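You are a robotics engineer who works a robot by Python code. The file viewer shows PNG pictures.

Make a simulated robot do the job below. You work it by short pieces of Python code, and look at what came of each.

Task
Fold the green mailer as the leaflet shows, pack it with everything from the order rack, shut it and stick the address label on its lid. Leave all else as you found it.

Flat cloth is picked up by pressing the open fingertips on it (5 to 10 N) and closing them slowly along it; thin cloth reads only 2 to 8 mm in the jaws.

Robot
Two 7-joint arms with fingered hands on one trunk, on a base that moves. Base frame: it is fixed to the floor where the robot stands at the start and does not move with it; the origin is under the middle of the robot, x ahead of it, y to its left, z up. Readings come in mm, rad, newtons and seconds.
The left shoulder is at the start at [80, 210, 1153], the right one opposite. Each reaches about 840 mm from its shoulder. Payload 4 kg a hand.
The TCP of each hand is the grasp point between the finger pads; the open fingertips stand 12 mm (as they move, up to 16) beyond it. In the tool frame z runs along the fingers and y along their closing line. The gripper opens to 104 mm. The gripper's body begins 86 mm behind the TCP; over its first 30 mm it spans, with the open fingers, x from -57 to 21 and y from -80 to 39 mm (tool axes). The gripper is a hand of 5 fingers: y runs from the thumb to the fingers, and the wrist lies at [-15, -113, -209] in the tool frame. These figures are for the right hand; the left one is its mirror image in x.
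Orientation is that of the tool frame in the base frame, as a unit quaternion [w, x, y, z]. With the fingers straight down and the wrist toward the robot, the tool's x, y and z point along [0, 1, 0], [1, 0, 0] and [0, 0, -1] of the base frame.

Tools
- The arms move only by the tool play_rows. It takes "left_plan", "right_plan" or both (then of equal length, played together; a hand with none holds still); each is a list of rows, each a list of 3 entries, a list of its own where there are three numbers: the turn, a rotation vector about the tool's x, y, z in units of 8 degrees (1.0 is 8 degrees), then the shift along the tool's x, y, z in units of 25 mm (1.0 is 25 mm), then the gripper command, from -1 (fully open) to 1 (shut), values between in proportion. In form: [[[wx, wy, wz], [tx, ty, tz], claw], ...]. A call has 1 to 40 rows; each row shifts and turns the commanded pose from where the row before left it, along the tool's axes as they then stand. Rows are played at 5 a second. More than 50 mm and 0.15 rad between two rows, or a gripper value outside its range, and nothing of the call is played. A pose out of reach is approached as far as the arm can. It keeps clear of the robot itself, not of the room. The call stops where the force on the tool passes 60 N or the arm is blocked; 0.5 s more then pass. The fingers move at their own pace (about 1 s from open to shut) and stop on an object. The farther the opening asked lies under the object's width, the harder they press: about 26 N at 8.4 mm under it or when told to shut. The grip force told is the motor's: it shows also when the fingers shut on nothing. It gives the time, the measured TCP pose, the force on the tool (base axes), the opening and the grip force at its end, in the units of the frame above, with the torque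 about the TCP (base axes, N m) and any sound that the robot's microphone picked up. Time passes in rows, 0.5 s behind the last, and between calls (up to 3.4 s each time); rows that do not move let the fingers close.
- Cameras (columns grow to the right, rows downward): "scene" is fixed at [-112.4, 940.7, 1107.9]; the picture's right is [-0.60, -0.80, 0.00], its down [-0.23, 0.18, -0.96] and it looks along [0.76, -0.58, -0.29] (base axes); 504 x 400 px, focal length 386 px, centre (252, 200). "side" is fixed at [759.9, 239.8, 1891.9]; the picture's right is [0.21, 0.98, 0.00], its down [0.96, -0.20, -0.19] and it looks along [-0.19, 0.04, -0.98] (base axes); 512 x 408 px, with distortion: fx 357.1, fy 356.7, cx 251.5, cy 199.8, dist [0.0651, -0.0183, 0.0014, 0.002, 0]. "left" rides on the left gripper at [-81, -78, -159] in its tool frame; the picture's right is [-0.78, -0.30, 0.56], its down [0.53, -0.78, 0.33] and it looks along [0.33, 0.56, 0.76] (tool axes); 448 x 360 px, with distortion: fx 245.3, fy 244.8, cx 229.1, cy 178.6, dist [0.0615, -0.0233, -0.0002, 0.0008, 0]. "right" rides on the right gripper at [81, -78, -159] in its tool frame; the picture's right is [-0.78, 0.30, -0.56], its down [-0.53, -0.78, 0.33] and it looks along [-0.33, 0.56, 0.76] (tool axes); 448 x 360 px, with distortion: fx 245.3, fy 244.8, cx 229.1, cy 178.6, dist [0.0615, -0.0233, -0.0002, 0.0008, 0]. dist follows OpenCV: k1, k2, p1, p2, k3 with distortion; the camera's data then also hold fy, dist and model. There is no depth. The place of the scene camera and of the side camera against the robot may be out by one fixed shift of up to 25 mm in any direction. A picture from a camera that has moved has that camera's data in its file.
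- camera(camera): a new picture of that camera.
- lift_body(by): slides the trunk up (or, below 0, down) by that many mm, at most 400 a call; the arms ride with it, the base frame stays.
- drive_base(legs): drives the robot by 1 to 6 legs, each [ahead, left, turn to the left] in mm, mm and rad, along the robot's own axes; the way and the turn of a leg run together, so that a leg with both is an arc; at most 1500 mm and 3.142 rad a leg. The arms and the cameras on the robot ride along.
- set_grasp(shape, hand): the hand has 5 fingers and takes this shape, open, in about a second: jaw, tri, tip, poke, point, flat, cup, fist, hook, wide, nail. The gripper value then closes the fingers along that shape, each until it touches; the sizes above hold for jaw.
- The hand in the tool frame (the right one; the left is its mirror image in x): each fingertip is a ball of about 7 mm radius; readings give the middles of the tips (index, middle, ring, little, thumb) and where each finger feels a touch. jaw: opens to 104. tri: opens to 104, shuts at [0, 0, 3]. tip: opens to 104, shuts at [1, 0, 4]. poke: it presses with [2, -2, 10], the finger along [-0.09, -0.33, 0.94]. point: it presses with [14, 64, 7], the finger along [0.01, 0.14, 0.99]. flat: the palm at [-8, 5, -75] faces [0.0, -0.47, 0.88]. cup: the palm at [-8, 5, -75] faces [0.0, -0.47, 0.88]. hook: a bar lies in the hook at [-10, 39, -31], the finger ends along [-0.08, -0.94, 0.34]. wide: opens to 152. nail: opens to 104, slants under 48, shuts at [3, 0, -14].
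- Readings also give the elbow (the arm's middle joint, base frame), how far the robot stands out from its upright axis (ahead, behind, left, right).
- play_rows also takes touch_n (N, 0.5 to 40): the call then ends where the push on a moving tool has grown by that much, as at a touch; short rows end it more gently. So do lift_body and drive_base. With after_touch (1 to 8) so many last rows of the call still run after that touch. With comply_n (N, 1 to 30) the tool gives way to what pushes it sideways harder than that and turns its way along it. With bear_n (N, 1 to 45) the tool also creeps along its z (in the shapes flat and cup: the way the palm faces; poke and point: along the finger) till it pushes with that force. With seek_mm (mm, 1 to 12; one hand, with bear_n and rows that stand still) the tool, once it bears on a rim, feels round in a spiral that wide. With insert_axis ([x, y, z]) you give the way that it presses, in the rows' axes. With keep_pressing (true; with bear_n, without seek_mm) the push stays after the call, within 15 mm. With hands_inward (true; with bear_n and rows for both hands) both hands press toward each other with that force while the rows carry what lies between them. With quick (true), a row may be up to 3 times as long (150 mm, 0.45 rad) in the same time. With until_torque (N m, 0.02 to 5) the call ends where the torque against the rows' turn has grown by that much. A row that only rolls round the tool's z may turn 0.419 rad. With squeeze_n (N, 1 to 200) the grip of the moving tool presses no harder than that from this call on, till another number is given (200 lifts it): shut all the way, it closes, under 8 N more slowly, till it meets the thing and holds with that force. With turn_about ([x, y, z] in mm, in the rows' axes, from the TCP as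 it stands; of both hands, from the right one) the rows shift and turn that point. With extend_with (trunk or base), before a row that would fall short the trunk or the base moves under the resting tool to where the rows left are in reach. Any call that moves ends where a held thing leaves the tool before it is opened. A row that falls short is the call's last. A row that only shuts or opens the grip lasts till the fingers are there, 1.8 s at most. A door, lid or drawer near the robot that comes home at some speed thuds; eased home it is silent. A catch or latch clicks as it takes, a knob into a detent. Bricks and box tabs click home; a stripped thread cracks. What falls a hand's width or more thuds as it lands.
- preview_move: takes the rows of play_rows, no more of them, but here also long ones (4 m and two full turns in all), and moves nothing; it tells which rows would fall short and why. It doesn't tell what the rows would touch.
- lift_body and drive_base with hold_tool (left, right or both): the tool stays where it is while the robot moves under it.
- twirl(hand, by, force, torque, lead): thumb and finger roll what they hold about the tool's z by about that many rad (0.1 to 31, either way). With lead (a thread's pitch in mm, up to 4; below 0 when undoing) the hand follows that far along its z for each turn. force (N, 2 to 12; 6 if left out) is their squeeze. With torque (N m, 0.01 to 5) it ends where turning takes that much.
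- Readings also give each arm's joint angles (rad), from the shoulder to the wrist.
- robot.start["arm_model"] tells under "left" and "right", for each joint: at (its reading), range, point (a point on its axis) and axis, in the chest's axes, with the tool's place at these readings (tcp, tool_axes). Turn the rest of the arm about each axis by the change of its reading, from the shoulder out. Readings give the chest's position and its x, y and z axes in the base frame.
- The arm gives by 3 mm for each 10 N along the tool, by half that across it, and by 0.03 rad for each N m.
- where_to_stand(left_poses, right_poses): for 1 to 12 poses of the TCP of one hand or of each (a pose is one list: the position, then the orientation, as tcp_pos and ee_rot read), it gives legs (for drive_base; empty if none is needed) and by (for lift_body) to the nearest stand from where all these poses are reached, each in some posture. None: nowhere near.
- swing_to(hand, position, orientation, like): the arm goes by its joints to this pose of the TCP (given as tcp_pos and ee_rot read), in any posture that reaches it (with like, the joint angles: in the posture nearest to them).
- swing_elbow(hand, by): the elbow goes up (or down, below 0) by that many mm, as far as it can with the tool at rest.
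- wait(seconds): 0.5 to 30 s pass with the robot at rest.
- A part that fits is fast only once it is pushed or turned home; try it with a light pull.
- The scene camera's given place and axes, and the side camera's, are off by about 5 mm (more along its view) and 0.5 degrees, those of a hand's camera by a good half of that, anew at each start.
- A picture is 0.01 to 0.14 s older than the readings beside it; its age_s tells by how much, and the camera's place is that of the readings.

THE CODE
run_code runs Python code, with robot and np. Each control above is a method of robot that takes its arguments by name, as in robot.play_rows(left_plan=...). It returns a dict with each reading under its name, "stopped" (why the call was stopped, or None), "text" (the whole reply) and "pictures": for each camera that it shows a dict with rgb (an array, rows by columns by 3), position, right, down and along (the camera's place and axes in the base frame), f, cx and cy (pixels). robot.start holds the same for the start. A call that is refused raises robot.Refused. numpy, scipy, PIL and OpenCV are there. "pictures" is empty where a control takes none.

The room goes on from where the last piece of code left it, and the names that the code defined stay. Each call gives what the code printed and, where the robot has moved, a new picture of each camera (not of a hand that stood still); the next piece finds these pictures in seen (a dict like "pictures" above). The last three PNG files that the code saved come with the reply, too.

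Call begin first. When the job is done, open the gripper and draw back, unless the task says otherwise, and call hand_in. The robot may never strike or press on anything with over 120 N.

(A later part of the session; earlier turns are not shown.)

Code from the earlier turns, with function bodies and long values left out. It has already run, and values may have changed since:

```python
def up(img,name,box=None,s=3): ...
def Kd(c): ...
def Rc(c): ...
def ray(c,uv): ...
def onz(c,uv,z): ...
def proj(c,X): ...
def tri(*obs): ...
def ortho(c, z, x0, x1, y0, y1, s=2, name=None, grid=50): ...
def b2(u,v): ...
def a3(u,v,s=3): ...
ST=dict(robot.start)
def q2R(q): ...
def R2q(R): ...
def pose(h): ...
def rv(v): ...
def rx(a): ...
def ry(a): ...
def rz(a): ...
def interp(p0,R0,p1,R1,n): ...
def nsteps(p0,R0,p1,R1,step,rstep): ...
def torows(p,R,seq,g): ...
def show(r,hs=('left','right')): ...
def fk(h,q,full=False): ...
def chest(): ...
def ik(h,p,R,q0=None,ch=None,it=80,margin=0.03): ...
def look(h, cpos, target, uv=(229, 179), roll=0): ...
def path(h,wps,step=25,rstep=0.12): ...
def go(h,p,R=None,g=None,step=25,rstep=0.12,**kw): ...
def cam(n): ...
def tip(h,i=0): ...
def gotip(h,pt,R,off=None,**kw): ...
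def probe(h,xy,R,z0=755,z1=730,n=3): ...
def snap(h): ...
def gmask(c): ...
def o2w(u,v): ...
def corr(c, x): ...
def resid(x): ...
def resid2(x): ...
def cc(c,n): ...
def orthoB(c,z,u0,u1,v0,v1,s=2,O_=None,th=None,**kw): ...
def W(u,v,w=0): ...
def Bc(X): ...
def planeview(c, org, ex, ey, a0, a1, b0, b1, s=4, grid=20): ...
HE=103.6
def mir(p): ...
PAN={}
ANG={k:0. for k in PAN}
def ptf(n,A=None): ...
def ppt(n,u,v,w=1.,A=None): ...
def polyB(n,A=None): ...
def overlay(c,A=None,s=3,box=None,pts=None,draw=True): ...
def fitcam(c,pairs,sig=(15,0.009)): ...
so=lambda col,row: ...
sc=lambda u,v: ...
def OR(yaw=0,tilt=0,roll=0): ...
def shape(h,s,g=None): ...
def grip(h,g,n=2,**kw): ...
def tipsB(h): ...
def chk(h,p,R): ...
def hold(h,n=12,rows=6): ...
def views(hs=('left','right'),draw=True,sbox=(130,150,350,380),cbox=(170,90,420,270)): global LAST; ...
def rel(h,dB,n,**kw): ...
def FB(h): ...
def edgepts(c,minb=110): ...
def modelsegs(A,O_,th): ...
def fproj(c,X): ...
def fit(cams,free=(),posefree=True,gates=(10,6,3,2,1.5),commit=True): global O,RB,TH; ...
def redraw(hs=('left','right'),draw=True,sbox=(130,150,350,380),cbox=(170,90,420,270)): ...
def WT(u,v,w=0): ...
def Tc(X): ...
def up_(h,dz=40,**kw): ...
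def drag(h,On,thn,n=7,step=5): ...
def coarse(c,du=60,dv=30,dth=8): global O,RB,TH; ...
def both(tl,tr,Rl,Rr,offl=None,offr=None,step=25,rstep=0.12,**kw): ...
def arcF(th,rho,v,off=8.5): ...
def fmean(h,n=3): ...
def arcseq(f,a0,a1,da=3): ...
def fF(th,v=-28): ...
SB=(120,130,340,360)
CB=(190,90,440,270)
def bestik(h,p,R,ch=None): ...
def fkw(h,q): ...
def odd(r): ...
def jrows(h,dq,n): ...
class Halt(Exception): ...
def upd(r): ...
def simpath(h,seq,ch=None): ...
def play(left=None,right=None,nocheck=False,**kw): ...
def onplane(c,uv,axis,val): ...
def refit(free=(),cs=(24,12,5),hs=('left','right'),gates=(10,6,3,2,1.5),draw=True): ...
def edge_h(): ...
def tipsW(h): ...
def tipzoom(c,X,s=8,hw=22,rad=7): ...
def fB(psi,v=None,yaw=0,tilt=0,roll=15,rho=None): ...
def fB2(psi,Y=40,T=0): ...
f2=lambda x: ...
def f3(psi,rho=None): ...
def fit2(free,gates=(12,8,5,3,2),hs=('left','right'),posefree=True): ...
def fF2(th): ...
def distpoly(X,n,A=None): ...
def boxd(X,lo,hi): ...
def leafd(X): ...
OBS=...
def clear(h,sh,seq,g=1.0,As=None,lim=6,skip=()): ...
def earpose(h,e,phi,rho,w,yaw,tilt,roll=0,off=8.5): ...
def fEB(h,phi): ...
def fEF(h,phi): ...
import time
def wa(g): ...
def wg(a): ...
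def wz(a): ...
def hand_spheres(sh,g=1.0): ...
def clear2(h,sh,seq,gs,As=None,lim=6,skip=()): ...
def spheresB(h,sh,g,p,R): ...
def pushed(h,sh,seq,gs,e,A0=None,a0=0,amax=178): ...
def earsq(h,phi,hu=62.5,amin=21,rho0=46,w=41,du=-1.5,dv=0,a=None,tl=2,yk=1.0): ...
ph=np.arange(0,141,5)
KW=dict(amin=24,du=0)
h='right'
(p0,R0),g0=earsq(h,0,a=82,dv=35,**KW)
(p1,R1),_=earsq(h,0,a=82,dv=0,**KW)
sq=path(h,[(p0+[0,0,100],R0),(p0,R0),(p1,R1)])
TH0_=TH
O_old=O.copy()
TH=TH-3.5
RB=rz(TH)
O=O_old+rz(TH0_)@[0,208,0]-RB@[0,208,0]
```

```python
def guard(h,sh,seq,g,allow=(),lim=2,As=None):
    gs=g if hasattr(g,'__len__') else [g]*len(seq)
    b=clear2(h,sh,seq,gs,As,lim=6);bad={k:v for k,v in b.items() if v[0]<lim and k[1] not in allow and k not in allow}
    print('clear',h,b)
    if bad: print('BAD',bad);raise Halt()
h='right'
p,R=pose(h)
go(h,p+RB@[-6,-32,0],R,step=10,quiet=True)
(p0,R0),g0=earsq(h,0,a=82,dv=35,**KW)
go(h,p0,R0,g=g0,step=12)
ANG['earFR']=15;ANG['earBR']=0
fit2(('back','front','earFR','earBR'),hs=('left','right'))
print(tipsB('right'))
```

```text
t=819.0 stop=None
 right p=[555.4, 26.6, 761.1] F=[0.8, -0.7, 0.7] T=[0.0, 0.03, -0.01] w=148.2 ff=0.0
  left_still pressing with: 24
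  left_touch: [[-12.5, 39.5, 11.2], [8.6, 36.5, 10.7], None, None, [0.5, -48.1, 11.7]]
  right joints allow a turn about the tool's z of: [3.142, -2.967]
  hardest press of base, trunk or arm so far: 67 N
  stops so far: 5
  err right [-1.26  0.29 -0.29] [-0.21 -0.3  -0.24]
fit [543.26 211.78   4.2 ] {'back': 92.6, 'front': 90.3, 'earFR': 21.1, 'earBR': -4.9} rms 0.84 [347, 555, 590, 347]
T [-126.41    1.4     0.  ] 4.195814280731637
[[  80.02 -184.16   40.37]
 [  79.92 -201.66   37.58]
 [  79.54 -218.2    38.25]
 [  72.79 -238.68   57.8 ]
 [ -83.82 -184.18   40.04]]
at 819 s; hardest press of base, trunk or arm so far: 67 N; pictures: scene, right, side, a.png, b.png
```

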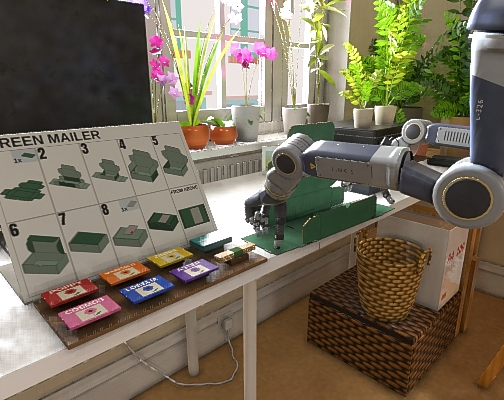

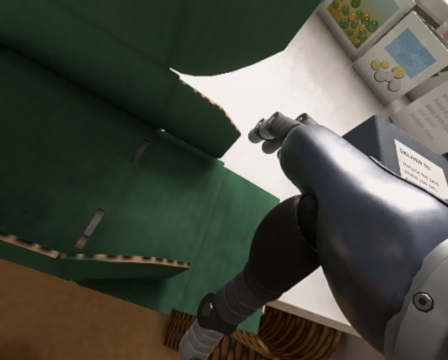

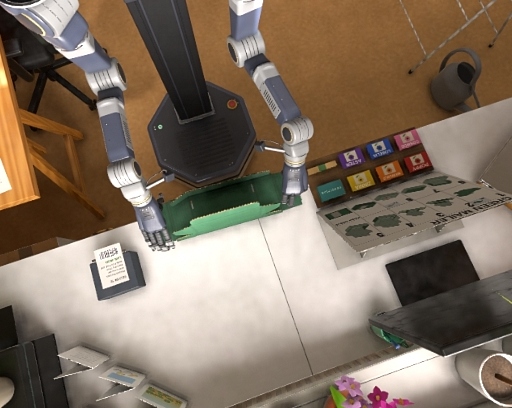

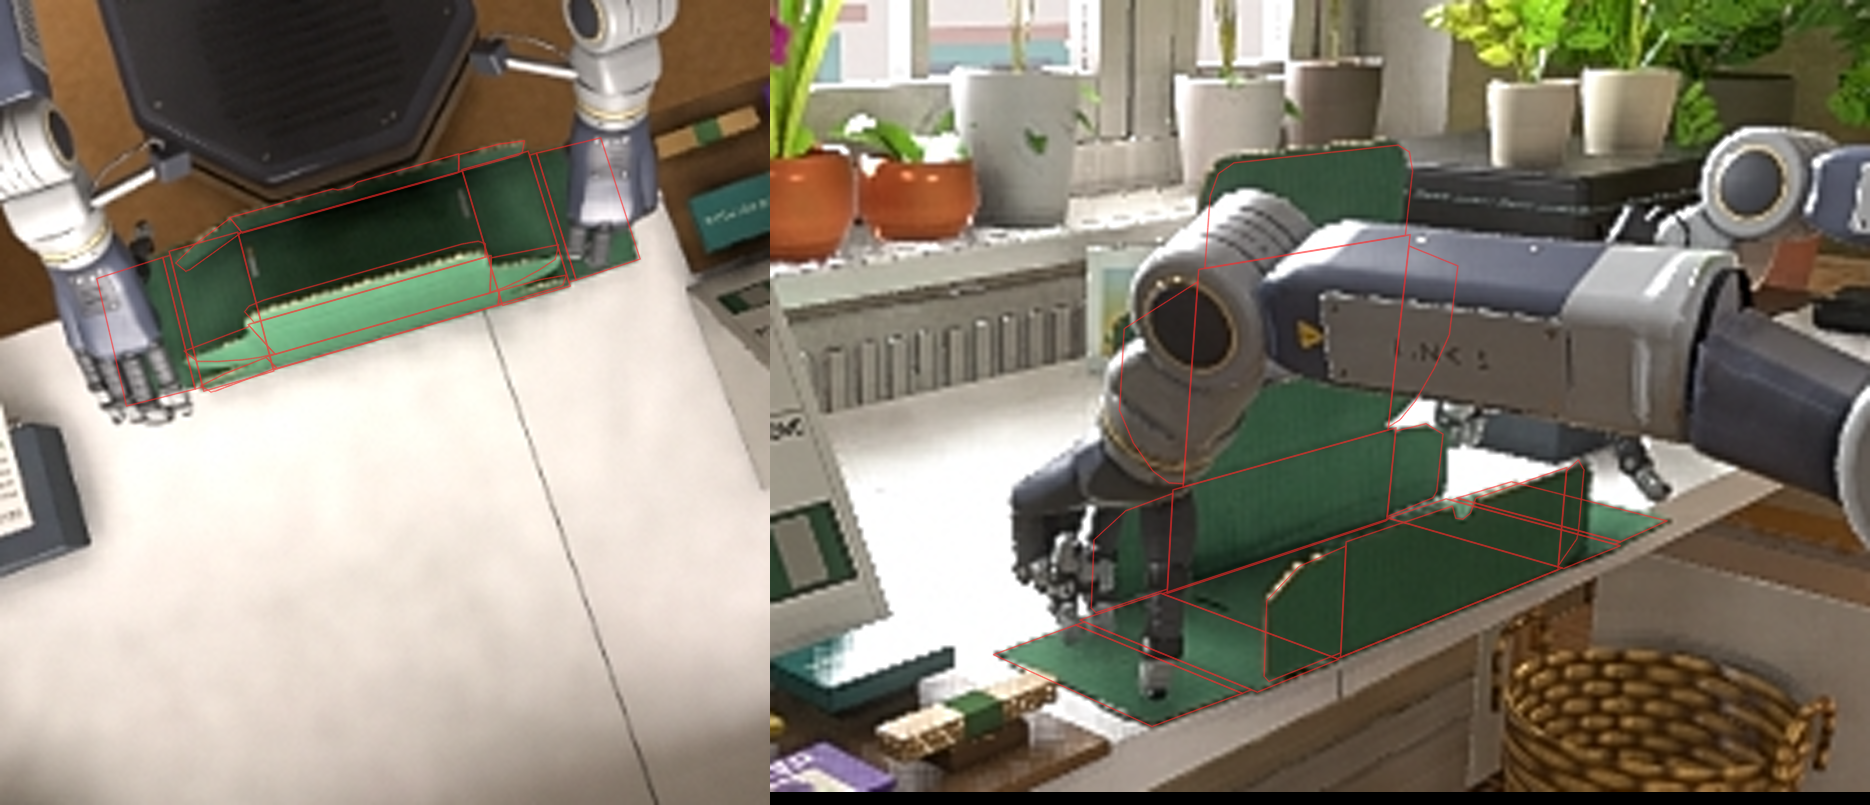

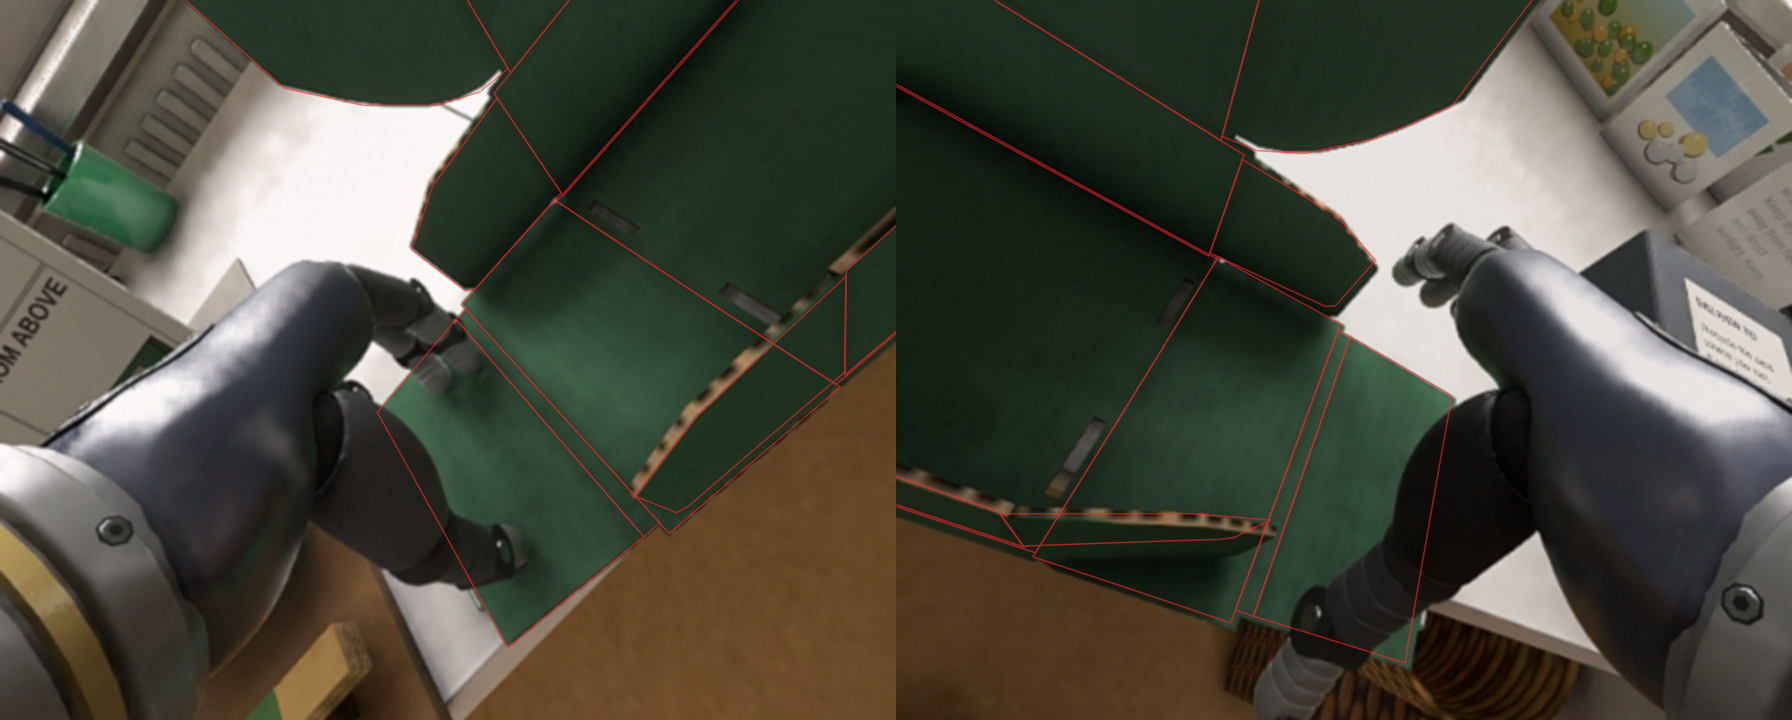

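```python
h='right'
KW=dict(amin=24,hu=63.5)
(p1,R1),g0=earsq(h,0,a=82,dv=0,du=5,**KW)
sq=path(h,[(p1,R1)],step=12)
guard(h,'wide',sq,g0)
play(right=sq,gr=g0,quiet=True);print(FB(h),ST.get('right_touch'))
ph=np.r_[0,0,np.arange(5,124,5),123,123]
S=[earsq(h,p,du=np.interp(p,[10,60],[7,0]),**KW) for p in ph]
play(right=[x[0] for x in S],gr=[x[1] for x in S])
print(tipsB(h),FB(h))
ANG['earFR']=137;ANG['earBR']=130
fit2(('back','front','earFR','earBR'),hs=('left','right'))
```

```text
clear right {('f0', 'earBR'): (5.1, 1), ('tip0', 'earBR'): (5.6, 1)}
[ 0.3  -0.02 -0.2 ] [None, None, None, None, [3.3, -54.0, -28.5]]
t=825.9 stop=None
 right p=[550.0, 119.4, 779.1] F=[-0.1, -3.5, 0.5] T=[-0.02, -0.01, 0.0] w=25.4 ff=1.0
  left_still pressing with: 24
  left_touch: [[-10.9, 42.6, 11.5], [8.1, 37.4, 11.1], None, None, [-3.3, -46.8, 11.3]]
  right_touch: [None, None, [-22.9, 30.4, -10.1], None, [1.4, -15.5, 4.2]]
  right joints allow a turn about the tool's z of: [2.793, -3.316]
  hardest press of base, trunk or arm so far: 67 N
  stops so far: 5
  err right [ 0.58 -1.2   0.53] [0.14 0.27 0.32]
[[  19.53  -88.95   42.09]
 [  18.4  -105.19   41.78]
 [  12.88 -122.09   41.11]
 [  10.8  -137.54   52.31]
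 [ -21.75  -90.63   41.06]] [-0.36 -3.48  0.5 ]
fit [556.62 215.05   7.24] {'back': 98.5, 'front': 81.6, 'earFR': 148.3, 'earBR': 116.3} rms 0.99 [149, 322, 227, 88]
T [-112.76    3.02    0.  ] 7.241084579136122
at 826 s; hardest press of base, trunk or arm so far: 67 N; pictures: scene, right, side, a.png, b.png
```

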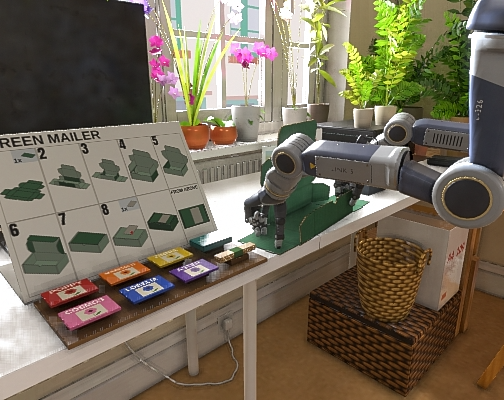

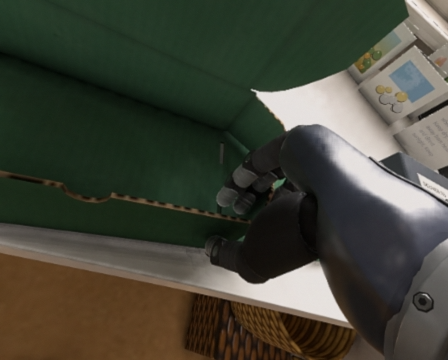

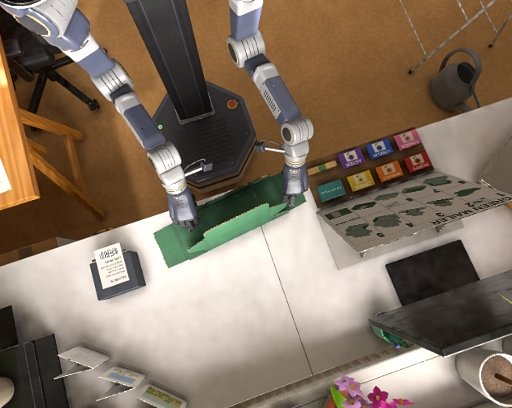

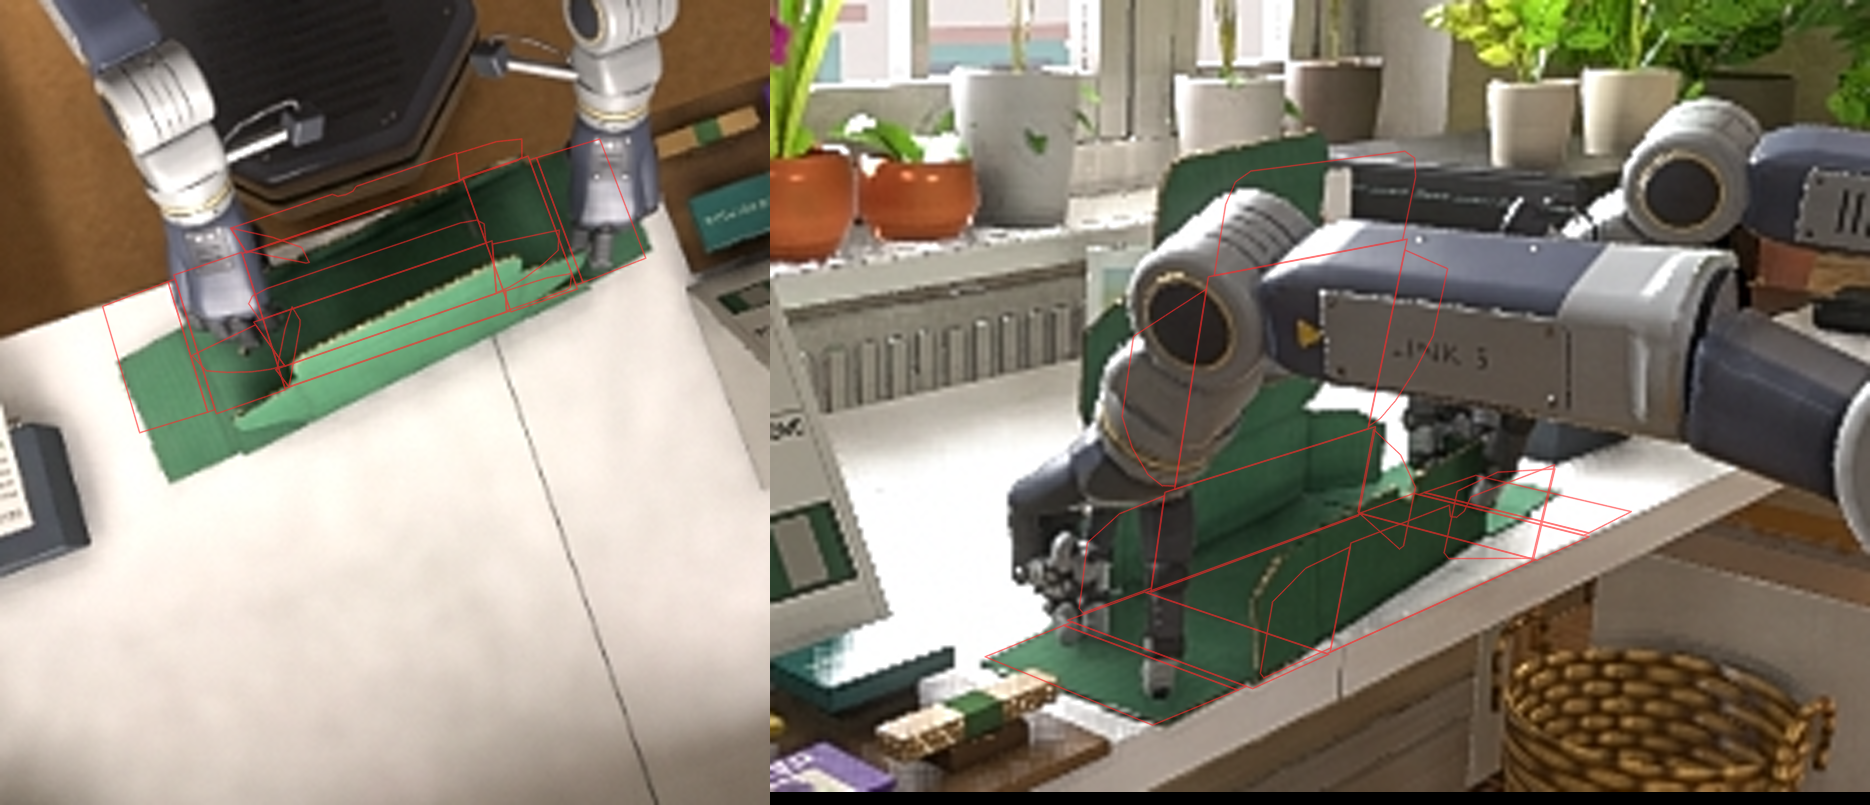

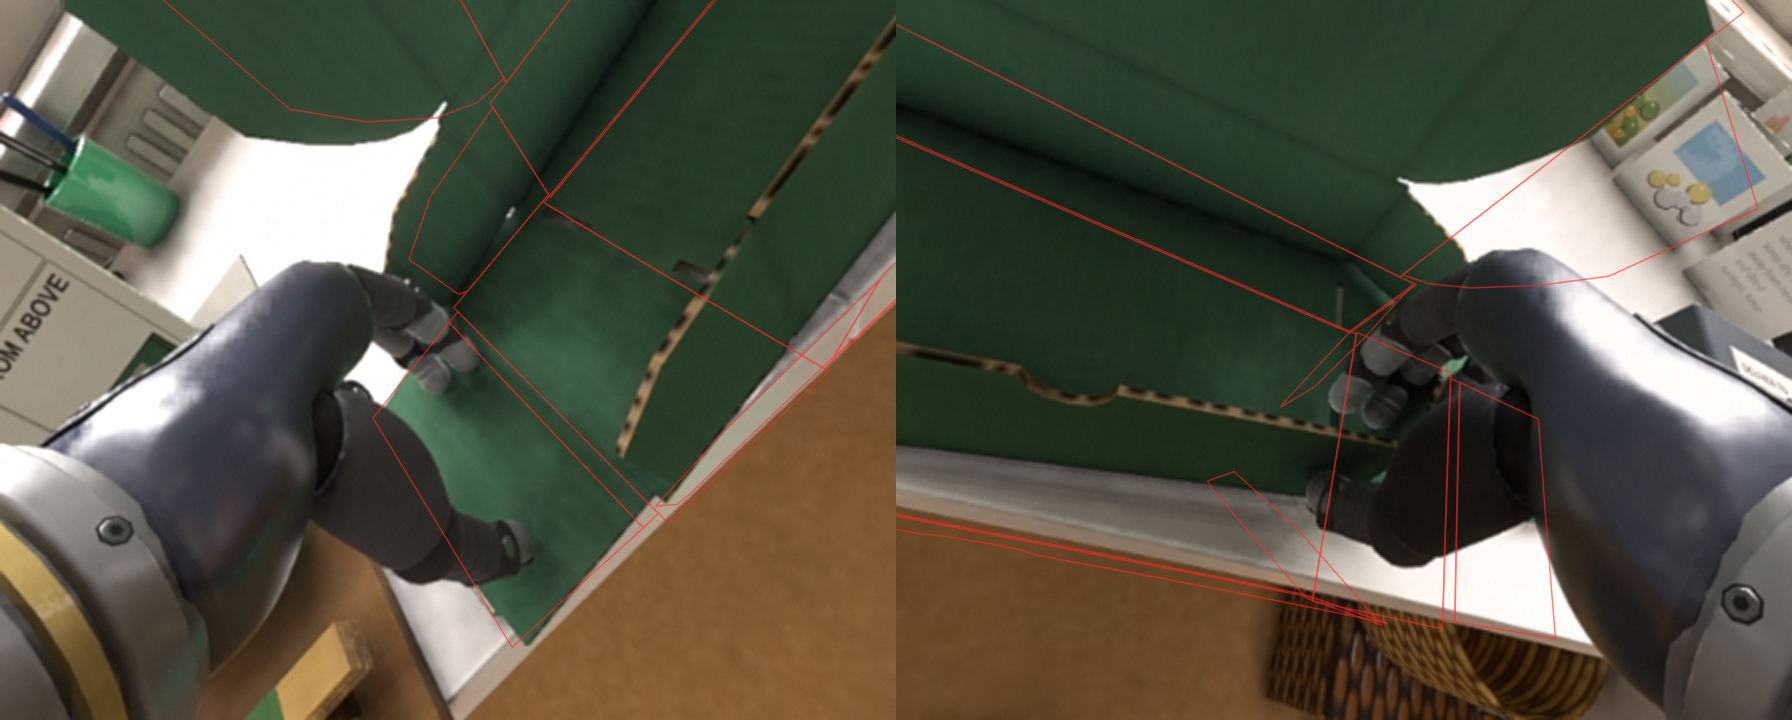

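```python
h='right'
p,R=pose(h)
go(h,p+[0,0,45],R,g=0.45,step=12,quiet=True);print(FB(h),ST.get('right_touch'))
go(h,p+RB@[-50,-50,120],R,g=0.45,step=25,quiet=True)
ANG.update(front=92,back=92,earFR=50,earBR=20)
TH=14.5;RB=rz(TH);O=W(0,0,0);O=np.array([528.5,415.3,734.4])-RB@[-2,203,0]
refit(('back','front','earFR','earBR'),cs=(20,15,5))
```

```text
[-0.48  0.16 -0.6 ] None
fit [578.86 223.79  13.7 ] {'back': 93.3, 'front': 91.8, 'earFR': 46.8, 'earBR': 22.3} rms 0.69 [504, 524, 761, 358]
T [-89.61   8.97   0.  ] 13.6984294193672
at 829 s; hardest press of base, trunk or arm so far: 67 N; pictures: scene, right, side, a.png, b.png
```

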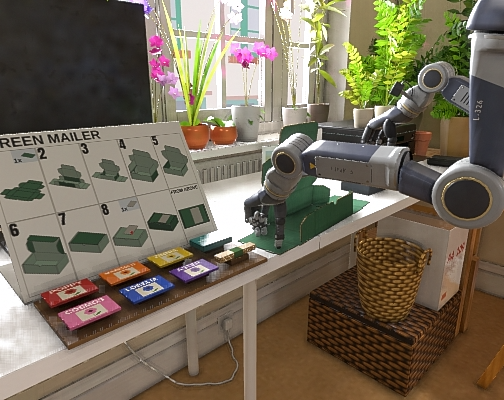

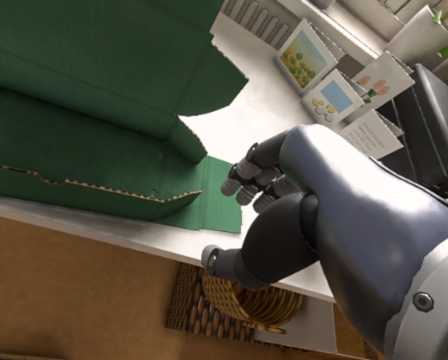

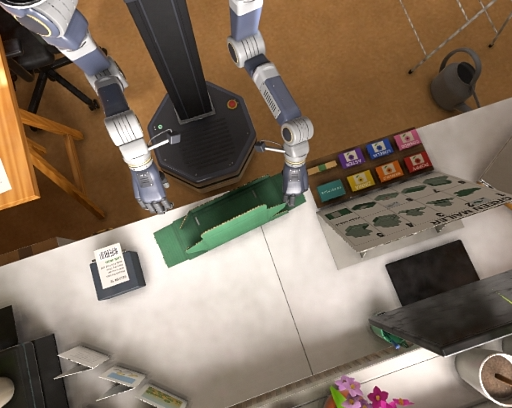

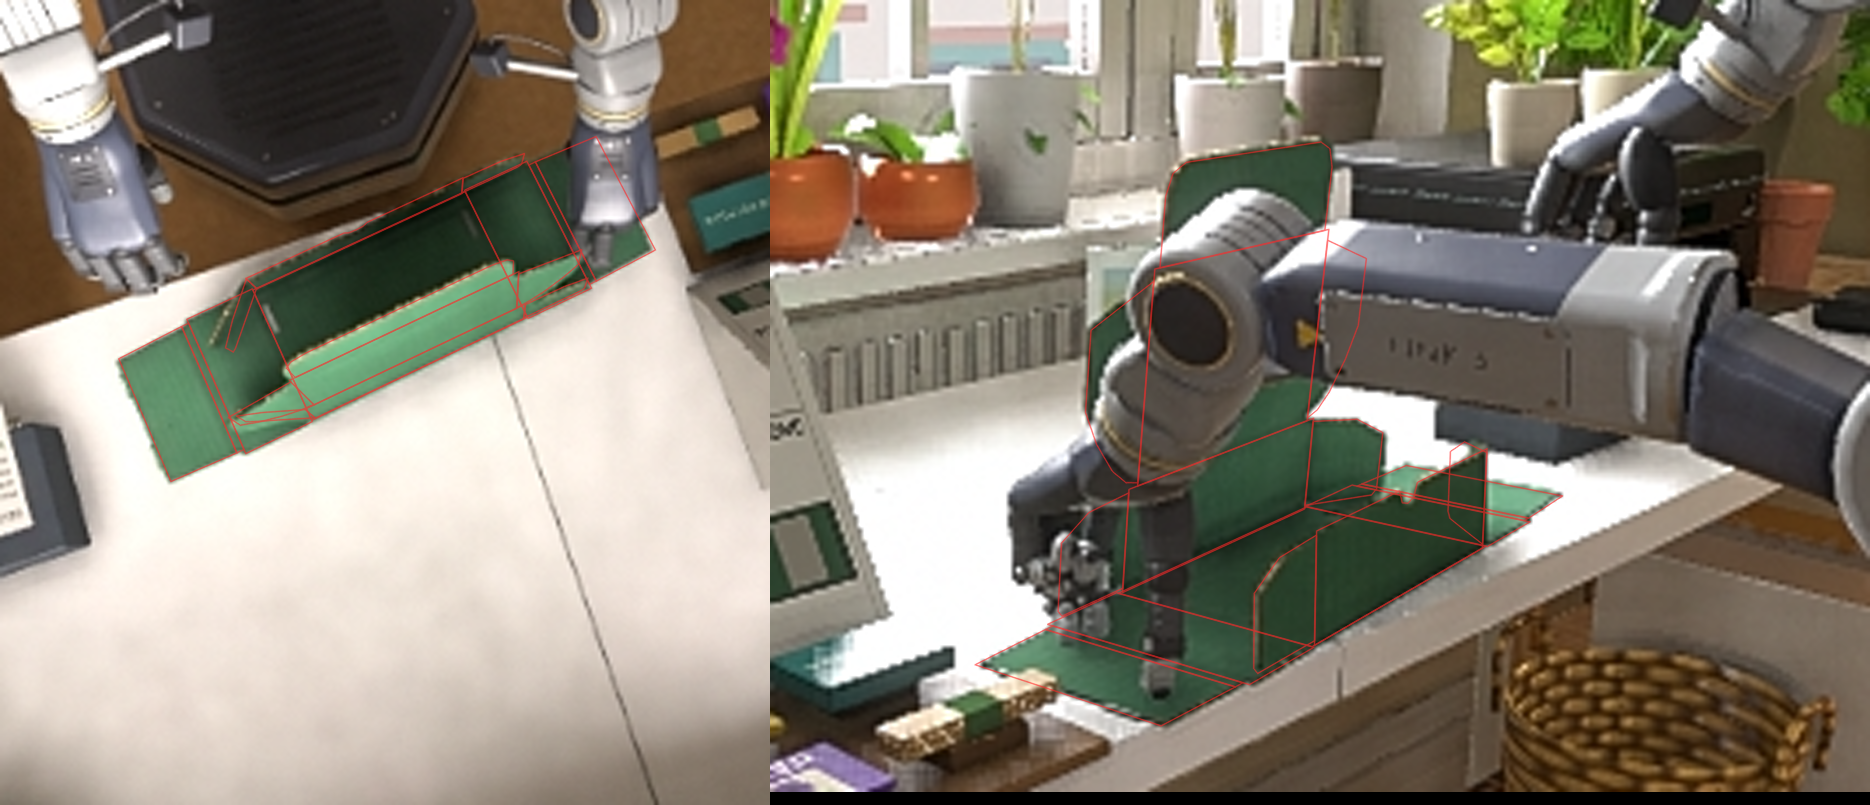

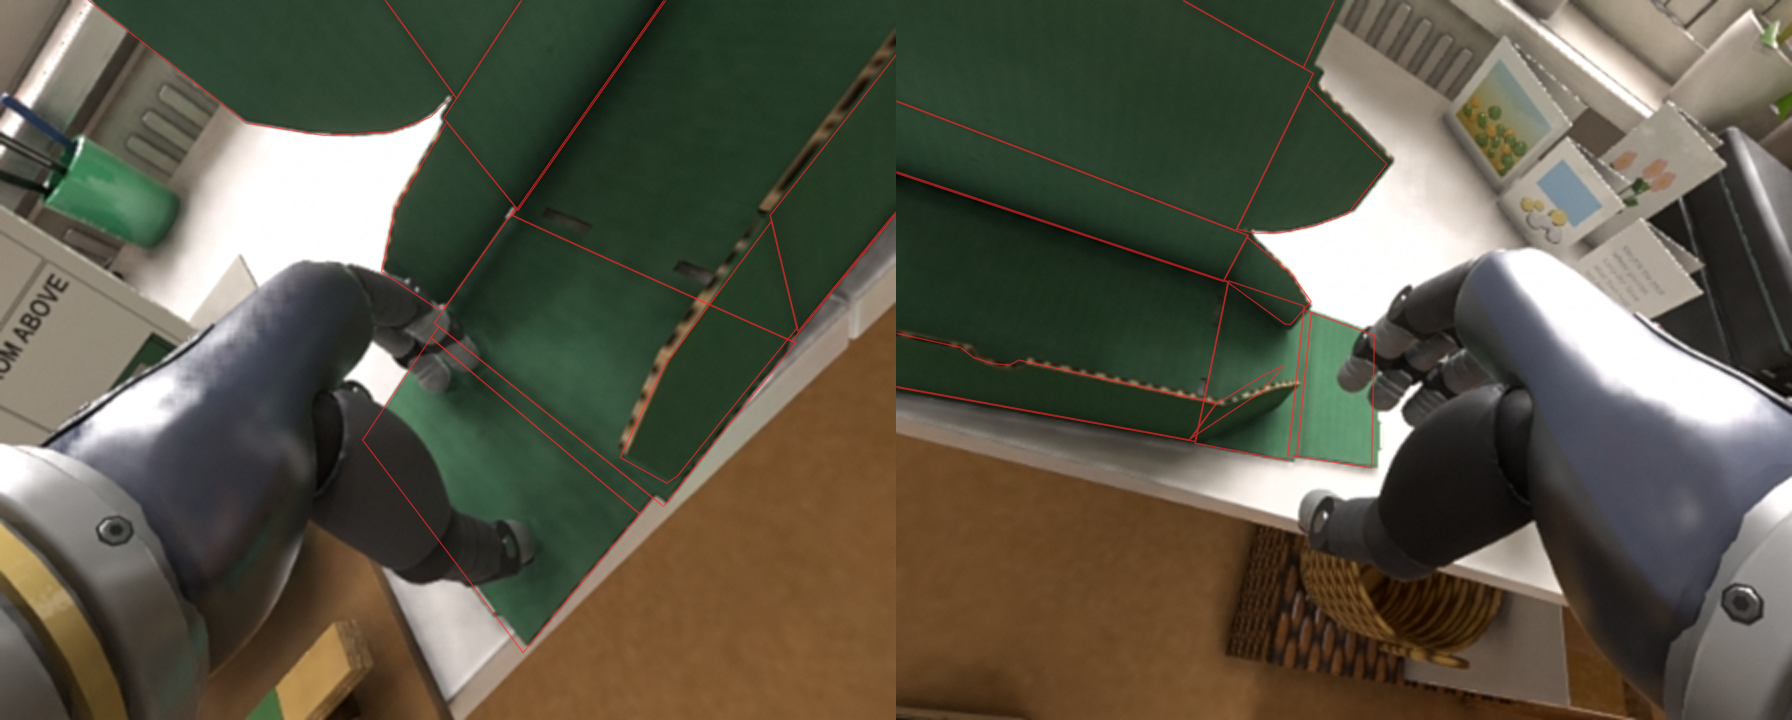

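```python
ANG['earFR']=34
def hh(pl,pr,shl,gl,shr,gr):
    n1,X1,r1=spheresB('left',shl,gl,*pl);n2,X2,r2=spheresB('right',shr,gr,*pr)
    D=np.linalg.norm(X1[:,None]-X2[None],axis=2)-r1[:,None]-r2[None];i,j=np.unravel_index(D.argmin(),D.shape)
    return round(float(D[i,j]),1),n1[i],n2[j]
def holdpose(h,v,u=-12,yaw=70,w=14,tilt=0):
    return (W(u,v,w),OR(-yaw if h=='left' else yaw,tilt))
def fEB(h,phi): return earpose(h,'earB'+h[0].upper(),phi,46,40,np.interp(phi,[0,40,120],[15,15,45]),np.interp(phi,[0,90],[0,8]),np.interp(phi,[0,90],[12,5]))
def fEF(h,phi): return earpose(h,'earF'+h[0].upper(),phi,44,40,np.interp(phi,[0,60,130],[35,50,75]),np.interp(phi,[0,90,130],[10,12,8]))
HP=holdpose('left',5)
print(clear('left','tri',[HP],-0.1,lim=15))
ph=np.arange(0,141,10)
for f_,e,A0 in((fEB,'earBR',ANG),(fEF,'earFR',{**ANG,'earBR':95})):
    sq=[f_('right',p) for p in ph];a=pushed('right','point',sq,[1]*len(sq),e,A0)
    print(e,a,clear2('right','point',sq,[1]*len(sq),[{**A0,e:x} for x in a],lim=8))
    print(min(hh(HP,s,'tri',-0.1,'point',1) for s in sq))
    print(simpath('right',path('right',[(sq[0][0]+[0,0,80],sq[0][1])])+sq))
p,R=pose('left')
sq=path('left',[(p+[0,0,95],R),(HP[0]+[0,0,95],HP[1]),(HP[0]+[0,0,6],HP[1])])
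print(clear('left','tri',sq[1:],-0.1,lim=10),simpath('left',sq))
```

```text
{('tip0', 'floor'): (0.2, 0), ('tip1', 'floor'): (0.2, 0), ('thumbtip', 'floor'): (1.2, 0), ('palm', 'lid'): (6.7, 0), ('f3', 'lid'): (11.5, 0), ('tip0', 'table'): (3.0, 0), ('tip1', 'table'): (3.0, 0), ('thumbtip', 'table'): (4.0, 0)}
earBR [0, 10, 20, 30, 40, 50, 60, 70, 80, 90, 100, 110, 120, 130, 141] {('f0', 'earBR'): (0.2, 13), ('tip0', 'earBR'): (0.2, 0), ('thumb', 'earFR'): (1.6, 9), ('thumbtip', 'earFR'): (2.6, 9), ('palm', 'dustR'): (3.4, 14)}
(24.7, 'f1', 'tip0')
(np.float64(-1.1336507819911756), np.float64(0.6050801299922317), np.float64(0.06024663950658107), array([-0.36,  0.49,  0.78,  1.09,  0.45, -1.31, -1.34]))
earFR [0, 5, 15, 25, 36, 46, 57, 68, 79, 90, 100, 111, 122, 133, 144] {('f0', 'earFR'): (0.5, 1), ('tip0', 'earFR'): (-0.2, 10), ('thumbtip', 'earFR'): (7.8, 14)}
(29.2, 'f0', 'tip0')
(np.float64(-1.182250707373434), np.float64(0.37028929218226136), np.float64(0.25676698897659483), array([-0.29,  0.64,  0.9 ,  0.94,  0.25, -1.64, -1.88]))
{('f1', 'dustL'): (6.2, 4), ('palm', 'dustL'): (-0.1, 6), ('f3', 'dustL'): (5.7, 6), ('palm', 'lid'): (-4.7, 7), ('f2', 'lid'): (9.4, 6), ('palm', 'tuck'): (-4.3, 7), ('f2', 'dustL'): (9.8, 6), ('f3', 'lid'): (1.3, 7), ('f3', 'tuck'): (1.3, 7), ('tip0', 'floor'): (6.2, 14), ('tip1', 'floor'): (6.2, 14), ('thumbtip', 'floor'): (7.2, 14), ('tip0', 'table'): (9.0, 14), ('tip1', 'table'): (9.0, 14), ('thumbtip', 'table'): (10.0, 14)} (np.float64(-1.0651327474272536), np.float64(0.6326207852817429), np.float64(0.05009529773192131), array([-0.24,  0.45,  0.03,  1.06,  0.53, -1.13, -1.03]))
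at 829 s; hardest press of base, trunk or arm so far: 67 N; pictures: none, as the robot has not moved
```

```python
from scipy.optimize import minimize
_PP={n:np.array(PAN[n][3],float) for n in PAN}
def distpoly(X,n,A=None,Rt=None):
    R,t=ptf(n,A) if Rt is None else Rt
    q=(X-t)@R;a=_PP[n];d=np.roll(a,-1,0)-a;P=q[:,None,:2]-a
    tt=np.clip((P*d).sum(2)/(d*d).sum(1),0,1);e=np.linalg.norm(P-tt[...,None]*d,axis=2).min(1)
    cr=((P[...,1]<0)!=(P[...,1]-d[:,1]<0))&(P[...,0]<d[:,0]*P[...,1]/np.where(d[:,1]==0,1e-9,d[:,1]))
    return np.hypot(np.where(cr.sum(1)%2==1,0,e),np.maximum(np.abs(q[:,2]-1.4)-1.4,0))
_HS={}
def hs_(h,sh,g):
    k=(h,sh,round(float(g),2))
    if k not in _HS:
        nm,C,r=hand_spheres(sh,g);_HS[k]=(np.array(nm),C*[-1,1,1] if h=='left' else C,r)
    return _HS[k]
def mind(h,sh,g,pr,TF,skip=(),other=None):
    nm,C,r=hs_(h,sh,g);Xw=pr[0]+C@pr[1].T;X=Bc(Xw);XT=Tc(Xw);out={}
    for n in list(TF)+list(OBS):
        d=(distpoly(X,n,Rt=TF[n]) if n in TF else OBS[n](XT))-r
        for s in skip:
            if s[1]==n: d=np.where(np.isin(nm,s[0]),99,d)
        i=d.argmin();out[n]=(d[i],nm[i])
    if other is not None:
        D=np.linalg.norm(X[:,None]-other[0][None],axis=2)-r[:,None]-other[1][None];out['other']=(D.min(),nm[D.min(1).argmin()])
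    return out
def TFs(A): return {n:ptf(n,A) for n in PAN}
def worst(o,k=3): return [(n,str(v[1]),round(float(v[0]),1)) for n,v in sorted(o.items(),key=lambda x:x[1][0])[:k]]
TF0=TFs(ANG)
for yaw in(40,50,60):
    for u in(-12,-16,-20):
        print(yaw,u,worst(mind('left','tri',-0.1,holdpose('left',0,u,yaw),TF0,[(['tip0','tip1','thumbtip','f0','f1','thumb'],'floor'),(['tip0','tip1','thumbtip','f0','f1','thumb'],'table')])))
HP=holdpose('left',0,-14,50)
_,Xo,ro=spheresB('left','tri',-0.1,*HP)
def optpath(h,e,A0,x0,phis,kn=(0,60,140),cap=12,other=None):
    TT_=[TFs({**A0,e:p}) for p in phis]
    def mk(x,p): 
        x=np.reshape(x,(4,-1));return earpose(h,e,p,46,*[np.interp(p,kn,x[i]) for i in range(4)])
    def cost(x):
        c=0
        for p,TF in zip(phis,TT_):
            o=mind(h,'point',1,mk(x,p),TF,[(['tip0','f0'],e)],other)
            c+=sum(max(0,cap-v[0])**2 for v in o.values())
        return c+(((x-np.ravel(x0))/np.repeat([1.5,8,4,4],len(kn)))**2).sum()
    r=minimize(cost,np.ravel(x0).astype(float),method='L-BFGS-B',options=dict(maxiter=15,eps=0.2))
    print(e,np.round(r.x.reshape(4,-1)).tolist())
    for p,TF in zip(phis,TT_): print('  ',p,worst(mind(h,'point',1,mk(r.x,p),TF,[(['tip0','f0'],e)],other)))
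    return lambda p:mk(r.x,p)
t0=time.time()
gBR=optpath('right','earBR',ANG,[[40,41,42],[15,20,40],[0,3,6],[12,8,5]],[10,35,60,90,115,140],other=(Xo,ro))
gFR=optpath('right','earFR',{**ANG,'earBR':95},[[40,40,41],[30,45,65],[8,8,8],[0,0,0]],[20,60,90,115,140],other=(Xo,ro))
print(time.time()-t0)
```

```text
40 -12 [('front', 'thumbbase', 3.4), ('lid', 'palm', 7.9), ('back', 'f1', 21.6)]
40 -16 [('front', 'thumbbase', -0.6), ('lid', 'palm', 11.9), ('back', 'f1', 25.6)]
40 -20 [('front', 'thumbbase', -4.5), ('lid', 'palm', 15.9), ('back', 'f1', 29.6)]
50 -12 [('lid', 'palm', 5.9), ('front', 'thumbbase', 8.1), ('back', 'f3', 20.4)]
50 -16 [('front', 'thumbbase', 4.1), ('lid', 'palm', 9.9), ('back', 'f3', 24.0)]
50 -20 [('front', 'thumbbase', 0.1), ('lid', 'palm', 13.9), ('back', 'f3', 27.7)]
60 -12 [('lid', 'palm', 5.5), ('front', 'thumbbase', 13.6), ('back', 'f3', 19.2)]
60 -16 [('lid', 'palm', 9.5), ('front', 'thumbbase', 9.6), ('back', 'f3', 22.8)]
60 -20 [('front', 'thumbbase', 5.6), ('lid', 'palm', 13.5), ('back', 'f3', 26.5)]
earBR [[40.0, 42.0, 42.0], [15.0, 28.0, 32.0], [-0.0, -5.0, 1.0], [12.0, 9.0, 5.0]]
   10 [('earBR', 'thumbtip', 16.7), ('dustR', 'palm', 22.2), ('sideR', 'tip0', 30.4)]
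   35 [('earBR', 'thumbtip', 18.9), ('dustR', 'f0', 23.4), ('earFR', 'thumb', 30.4)]
   60 [('earFR', 'thumb', 21.3), ('earBR', 'thumbtip', 22.9), ('dustR', 'f0', 25.2)]
   90 [('earFR', 'thumb', 11.1), ('earBR', 'thumbtip', 27.9), ('sideR', 'tip0', 32.0)]
   115 [('earFR', 'thumb', 13.7), ('dustR', 'palm', 23.1), ('front', 'thumb', 30.8)]
   140 [('dustR', 'palm', 12.3), ('earFR', 'thumbbase', 20.3), ('other', 'tip0', 20.8)]
earFR [[40.0, 40.0, 41.0], [30.0, 45.0, 80.0], [8.0, 8.0, 9.0], [-0.0, -0.0, 3.0]]
   20 [('sideR', 'tip0', 30.1), ('table', 'tip0', 32.9), ('rollR', 'tip0', 36.1)]
   60 [('sideR', 'tip0', 30.1), ('table', 'tip0', 32.9), ('earFR', 'thumbtip', 34.0)]
   90 [('earBR', 'tip0', 19.8), ('earFR', 'thumbtip', 27.1), ('sideR', 'tip0', 30.5)]
   115 [('earBR', 'tip0', 17.2), ('earFR', 'thumbtip', 19.7), ('front', 'thumbtip', 23.0)]
   140 [('earFR', 'thumbtip', 11.5), ('front', 'thumbtip', 14.1), ('dustR', 'palm', 23.0)]
27.230743408203125
at 829 s; hardest press of base, trunk or arm so far: 67 N; pictures: none, as the robot has not moved
```

```python
h='left'
p,R=pose(h)
go(h,p+[0,0,25],R,step=12,quiet=True)
HP=holdpose('left',0,-16,58)
p,R=pose(h)
sq=path('left',[(p+RB@[-20,0,75],R),(HP[0]+RB@[-22,0,100],HP[1]),(HP[0]+RB@[-3,0,62],HP[1]),(HP[0]+[0,0,3],HP[1])])
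guard(h,'tri',sq,-0.1,allow=('floor','table'))
play(left=sq,gl=-0.1)
hold(h,24)
shape('right','jaw');shape('right','point')
fit2(('back','front','earFR','earBR'))
```

```text
clear left {('tip0', 'floor'): (3.2, 16), ('tip1', 'floor'): (3.2, 16), ('thumbtip', 'floor'): (4.2, 16), ('tip0', 'table'): (6.0, 16), ('tip1', 'table'): (6.0, 16)}
t=834.3 stop=None
 left p=[564.7, 221.9, 752.2] F=[0.1, -0.4, 0.1] T=[0.0, 0.0, 0.0] w=57.7 ff=0.1
  left joints allow a turn about the tool's z of: [1.222, -2.094]
  hardest press of base, trunk or arm so far: 67 N
  stops so far: 5
  err left [1.38 1.9  0.8 ] [-0.3   0.12  0.1 ]
t=836.0 stop=None
 left p=[566.6, 220.4, 749.0] F=[-5.5, 1.8, 25.0] T=[0.2, 0.38, 0.0] w=59.6 ff=5.3
  left_mean force: [-2.97, 0.63, 18.2]
  left_still pressing with: 24
  left_touch: [[-12.9, 36.6, 12.3], [11.1, 33.3, 12.0], None, None, [-3.3, -44.6, 12.0]]
  right_mean force: [0.18, 0.09, -0.09]
  left joints allow a turn about the tool's z of: [1.222, -2.094]
  hardest press of base, trunk or arm so far: 67 N
  stops so far: 5
[[ -2.04 -34.92  10.12]
 [ 13.39 -25.83  10.32]
 [  4.5   19.45  70.64]
 [ 13.42  25.56  75.73]
 [-33.88  32.23  10.56]]
fit [579.48 218.53  13.82] {'back': 91.4, 'front': 92.1, 'earFR': 37.1, 'earBR': 31.7} rms 0.88 [529, 678, 696, 557]
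T [-89.64   3.68   0.  ] 13.820507911196447
at 839 s; hardest press of base, trunk or arm so far: 67 N; pictures: scene, right, left, side, a.png, b.png
```

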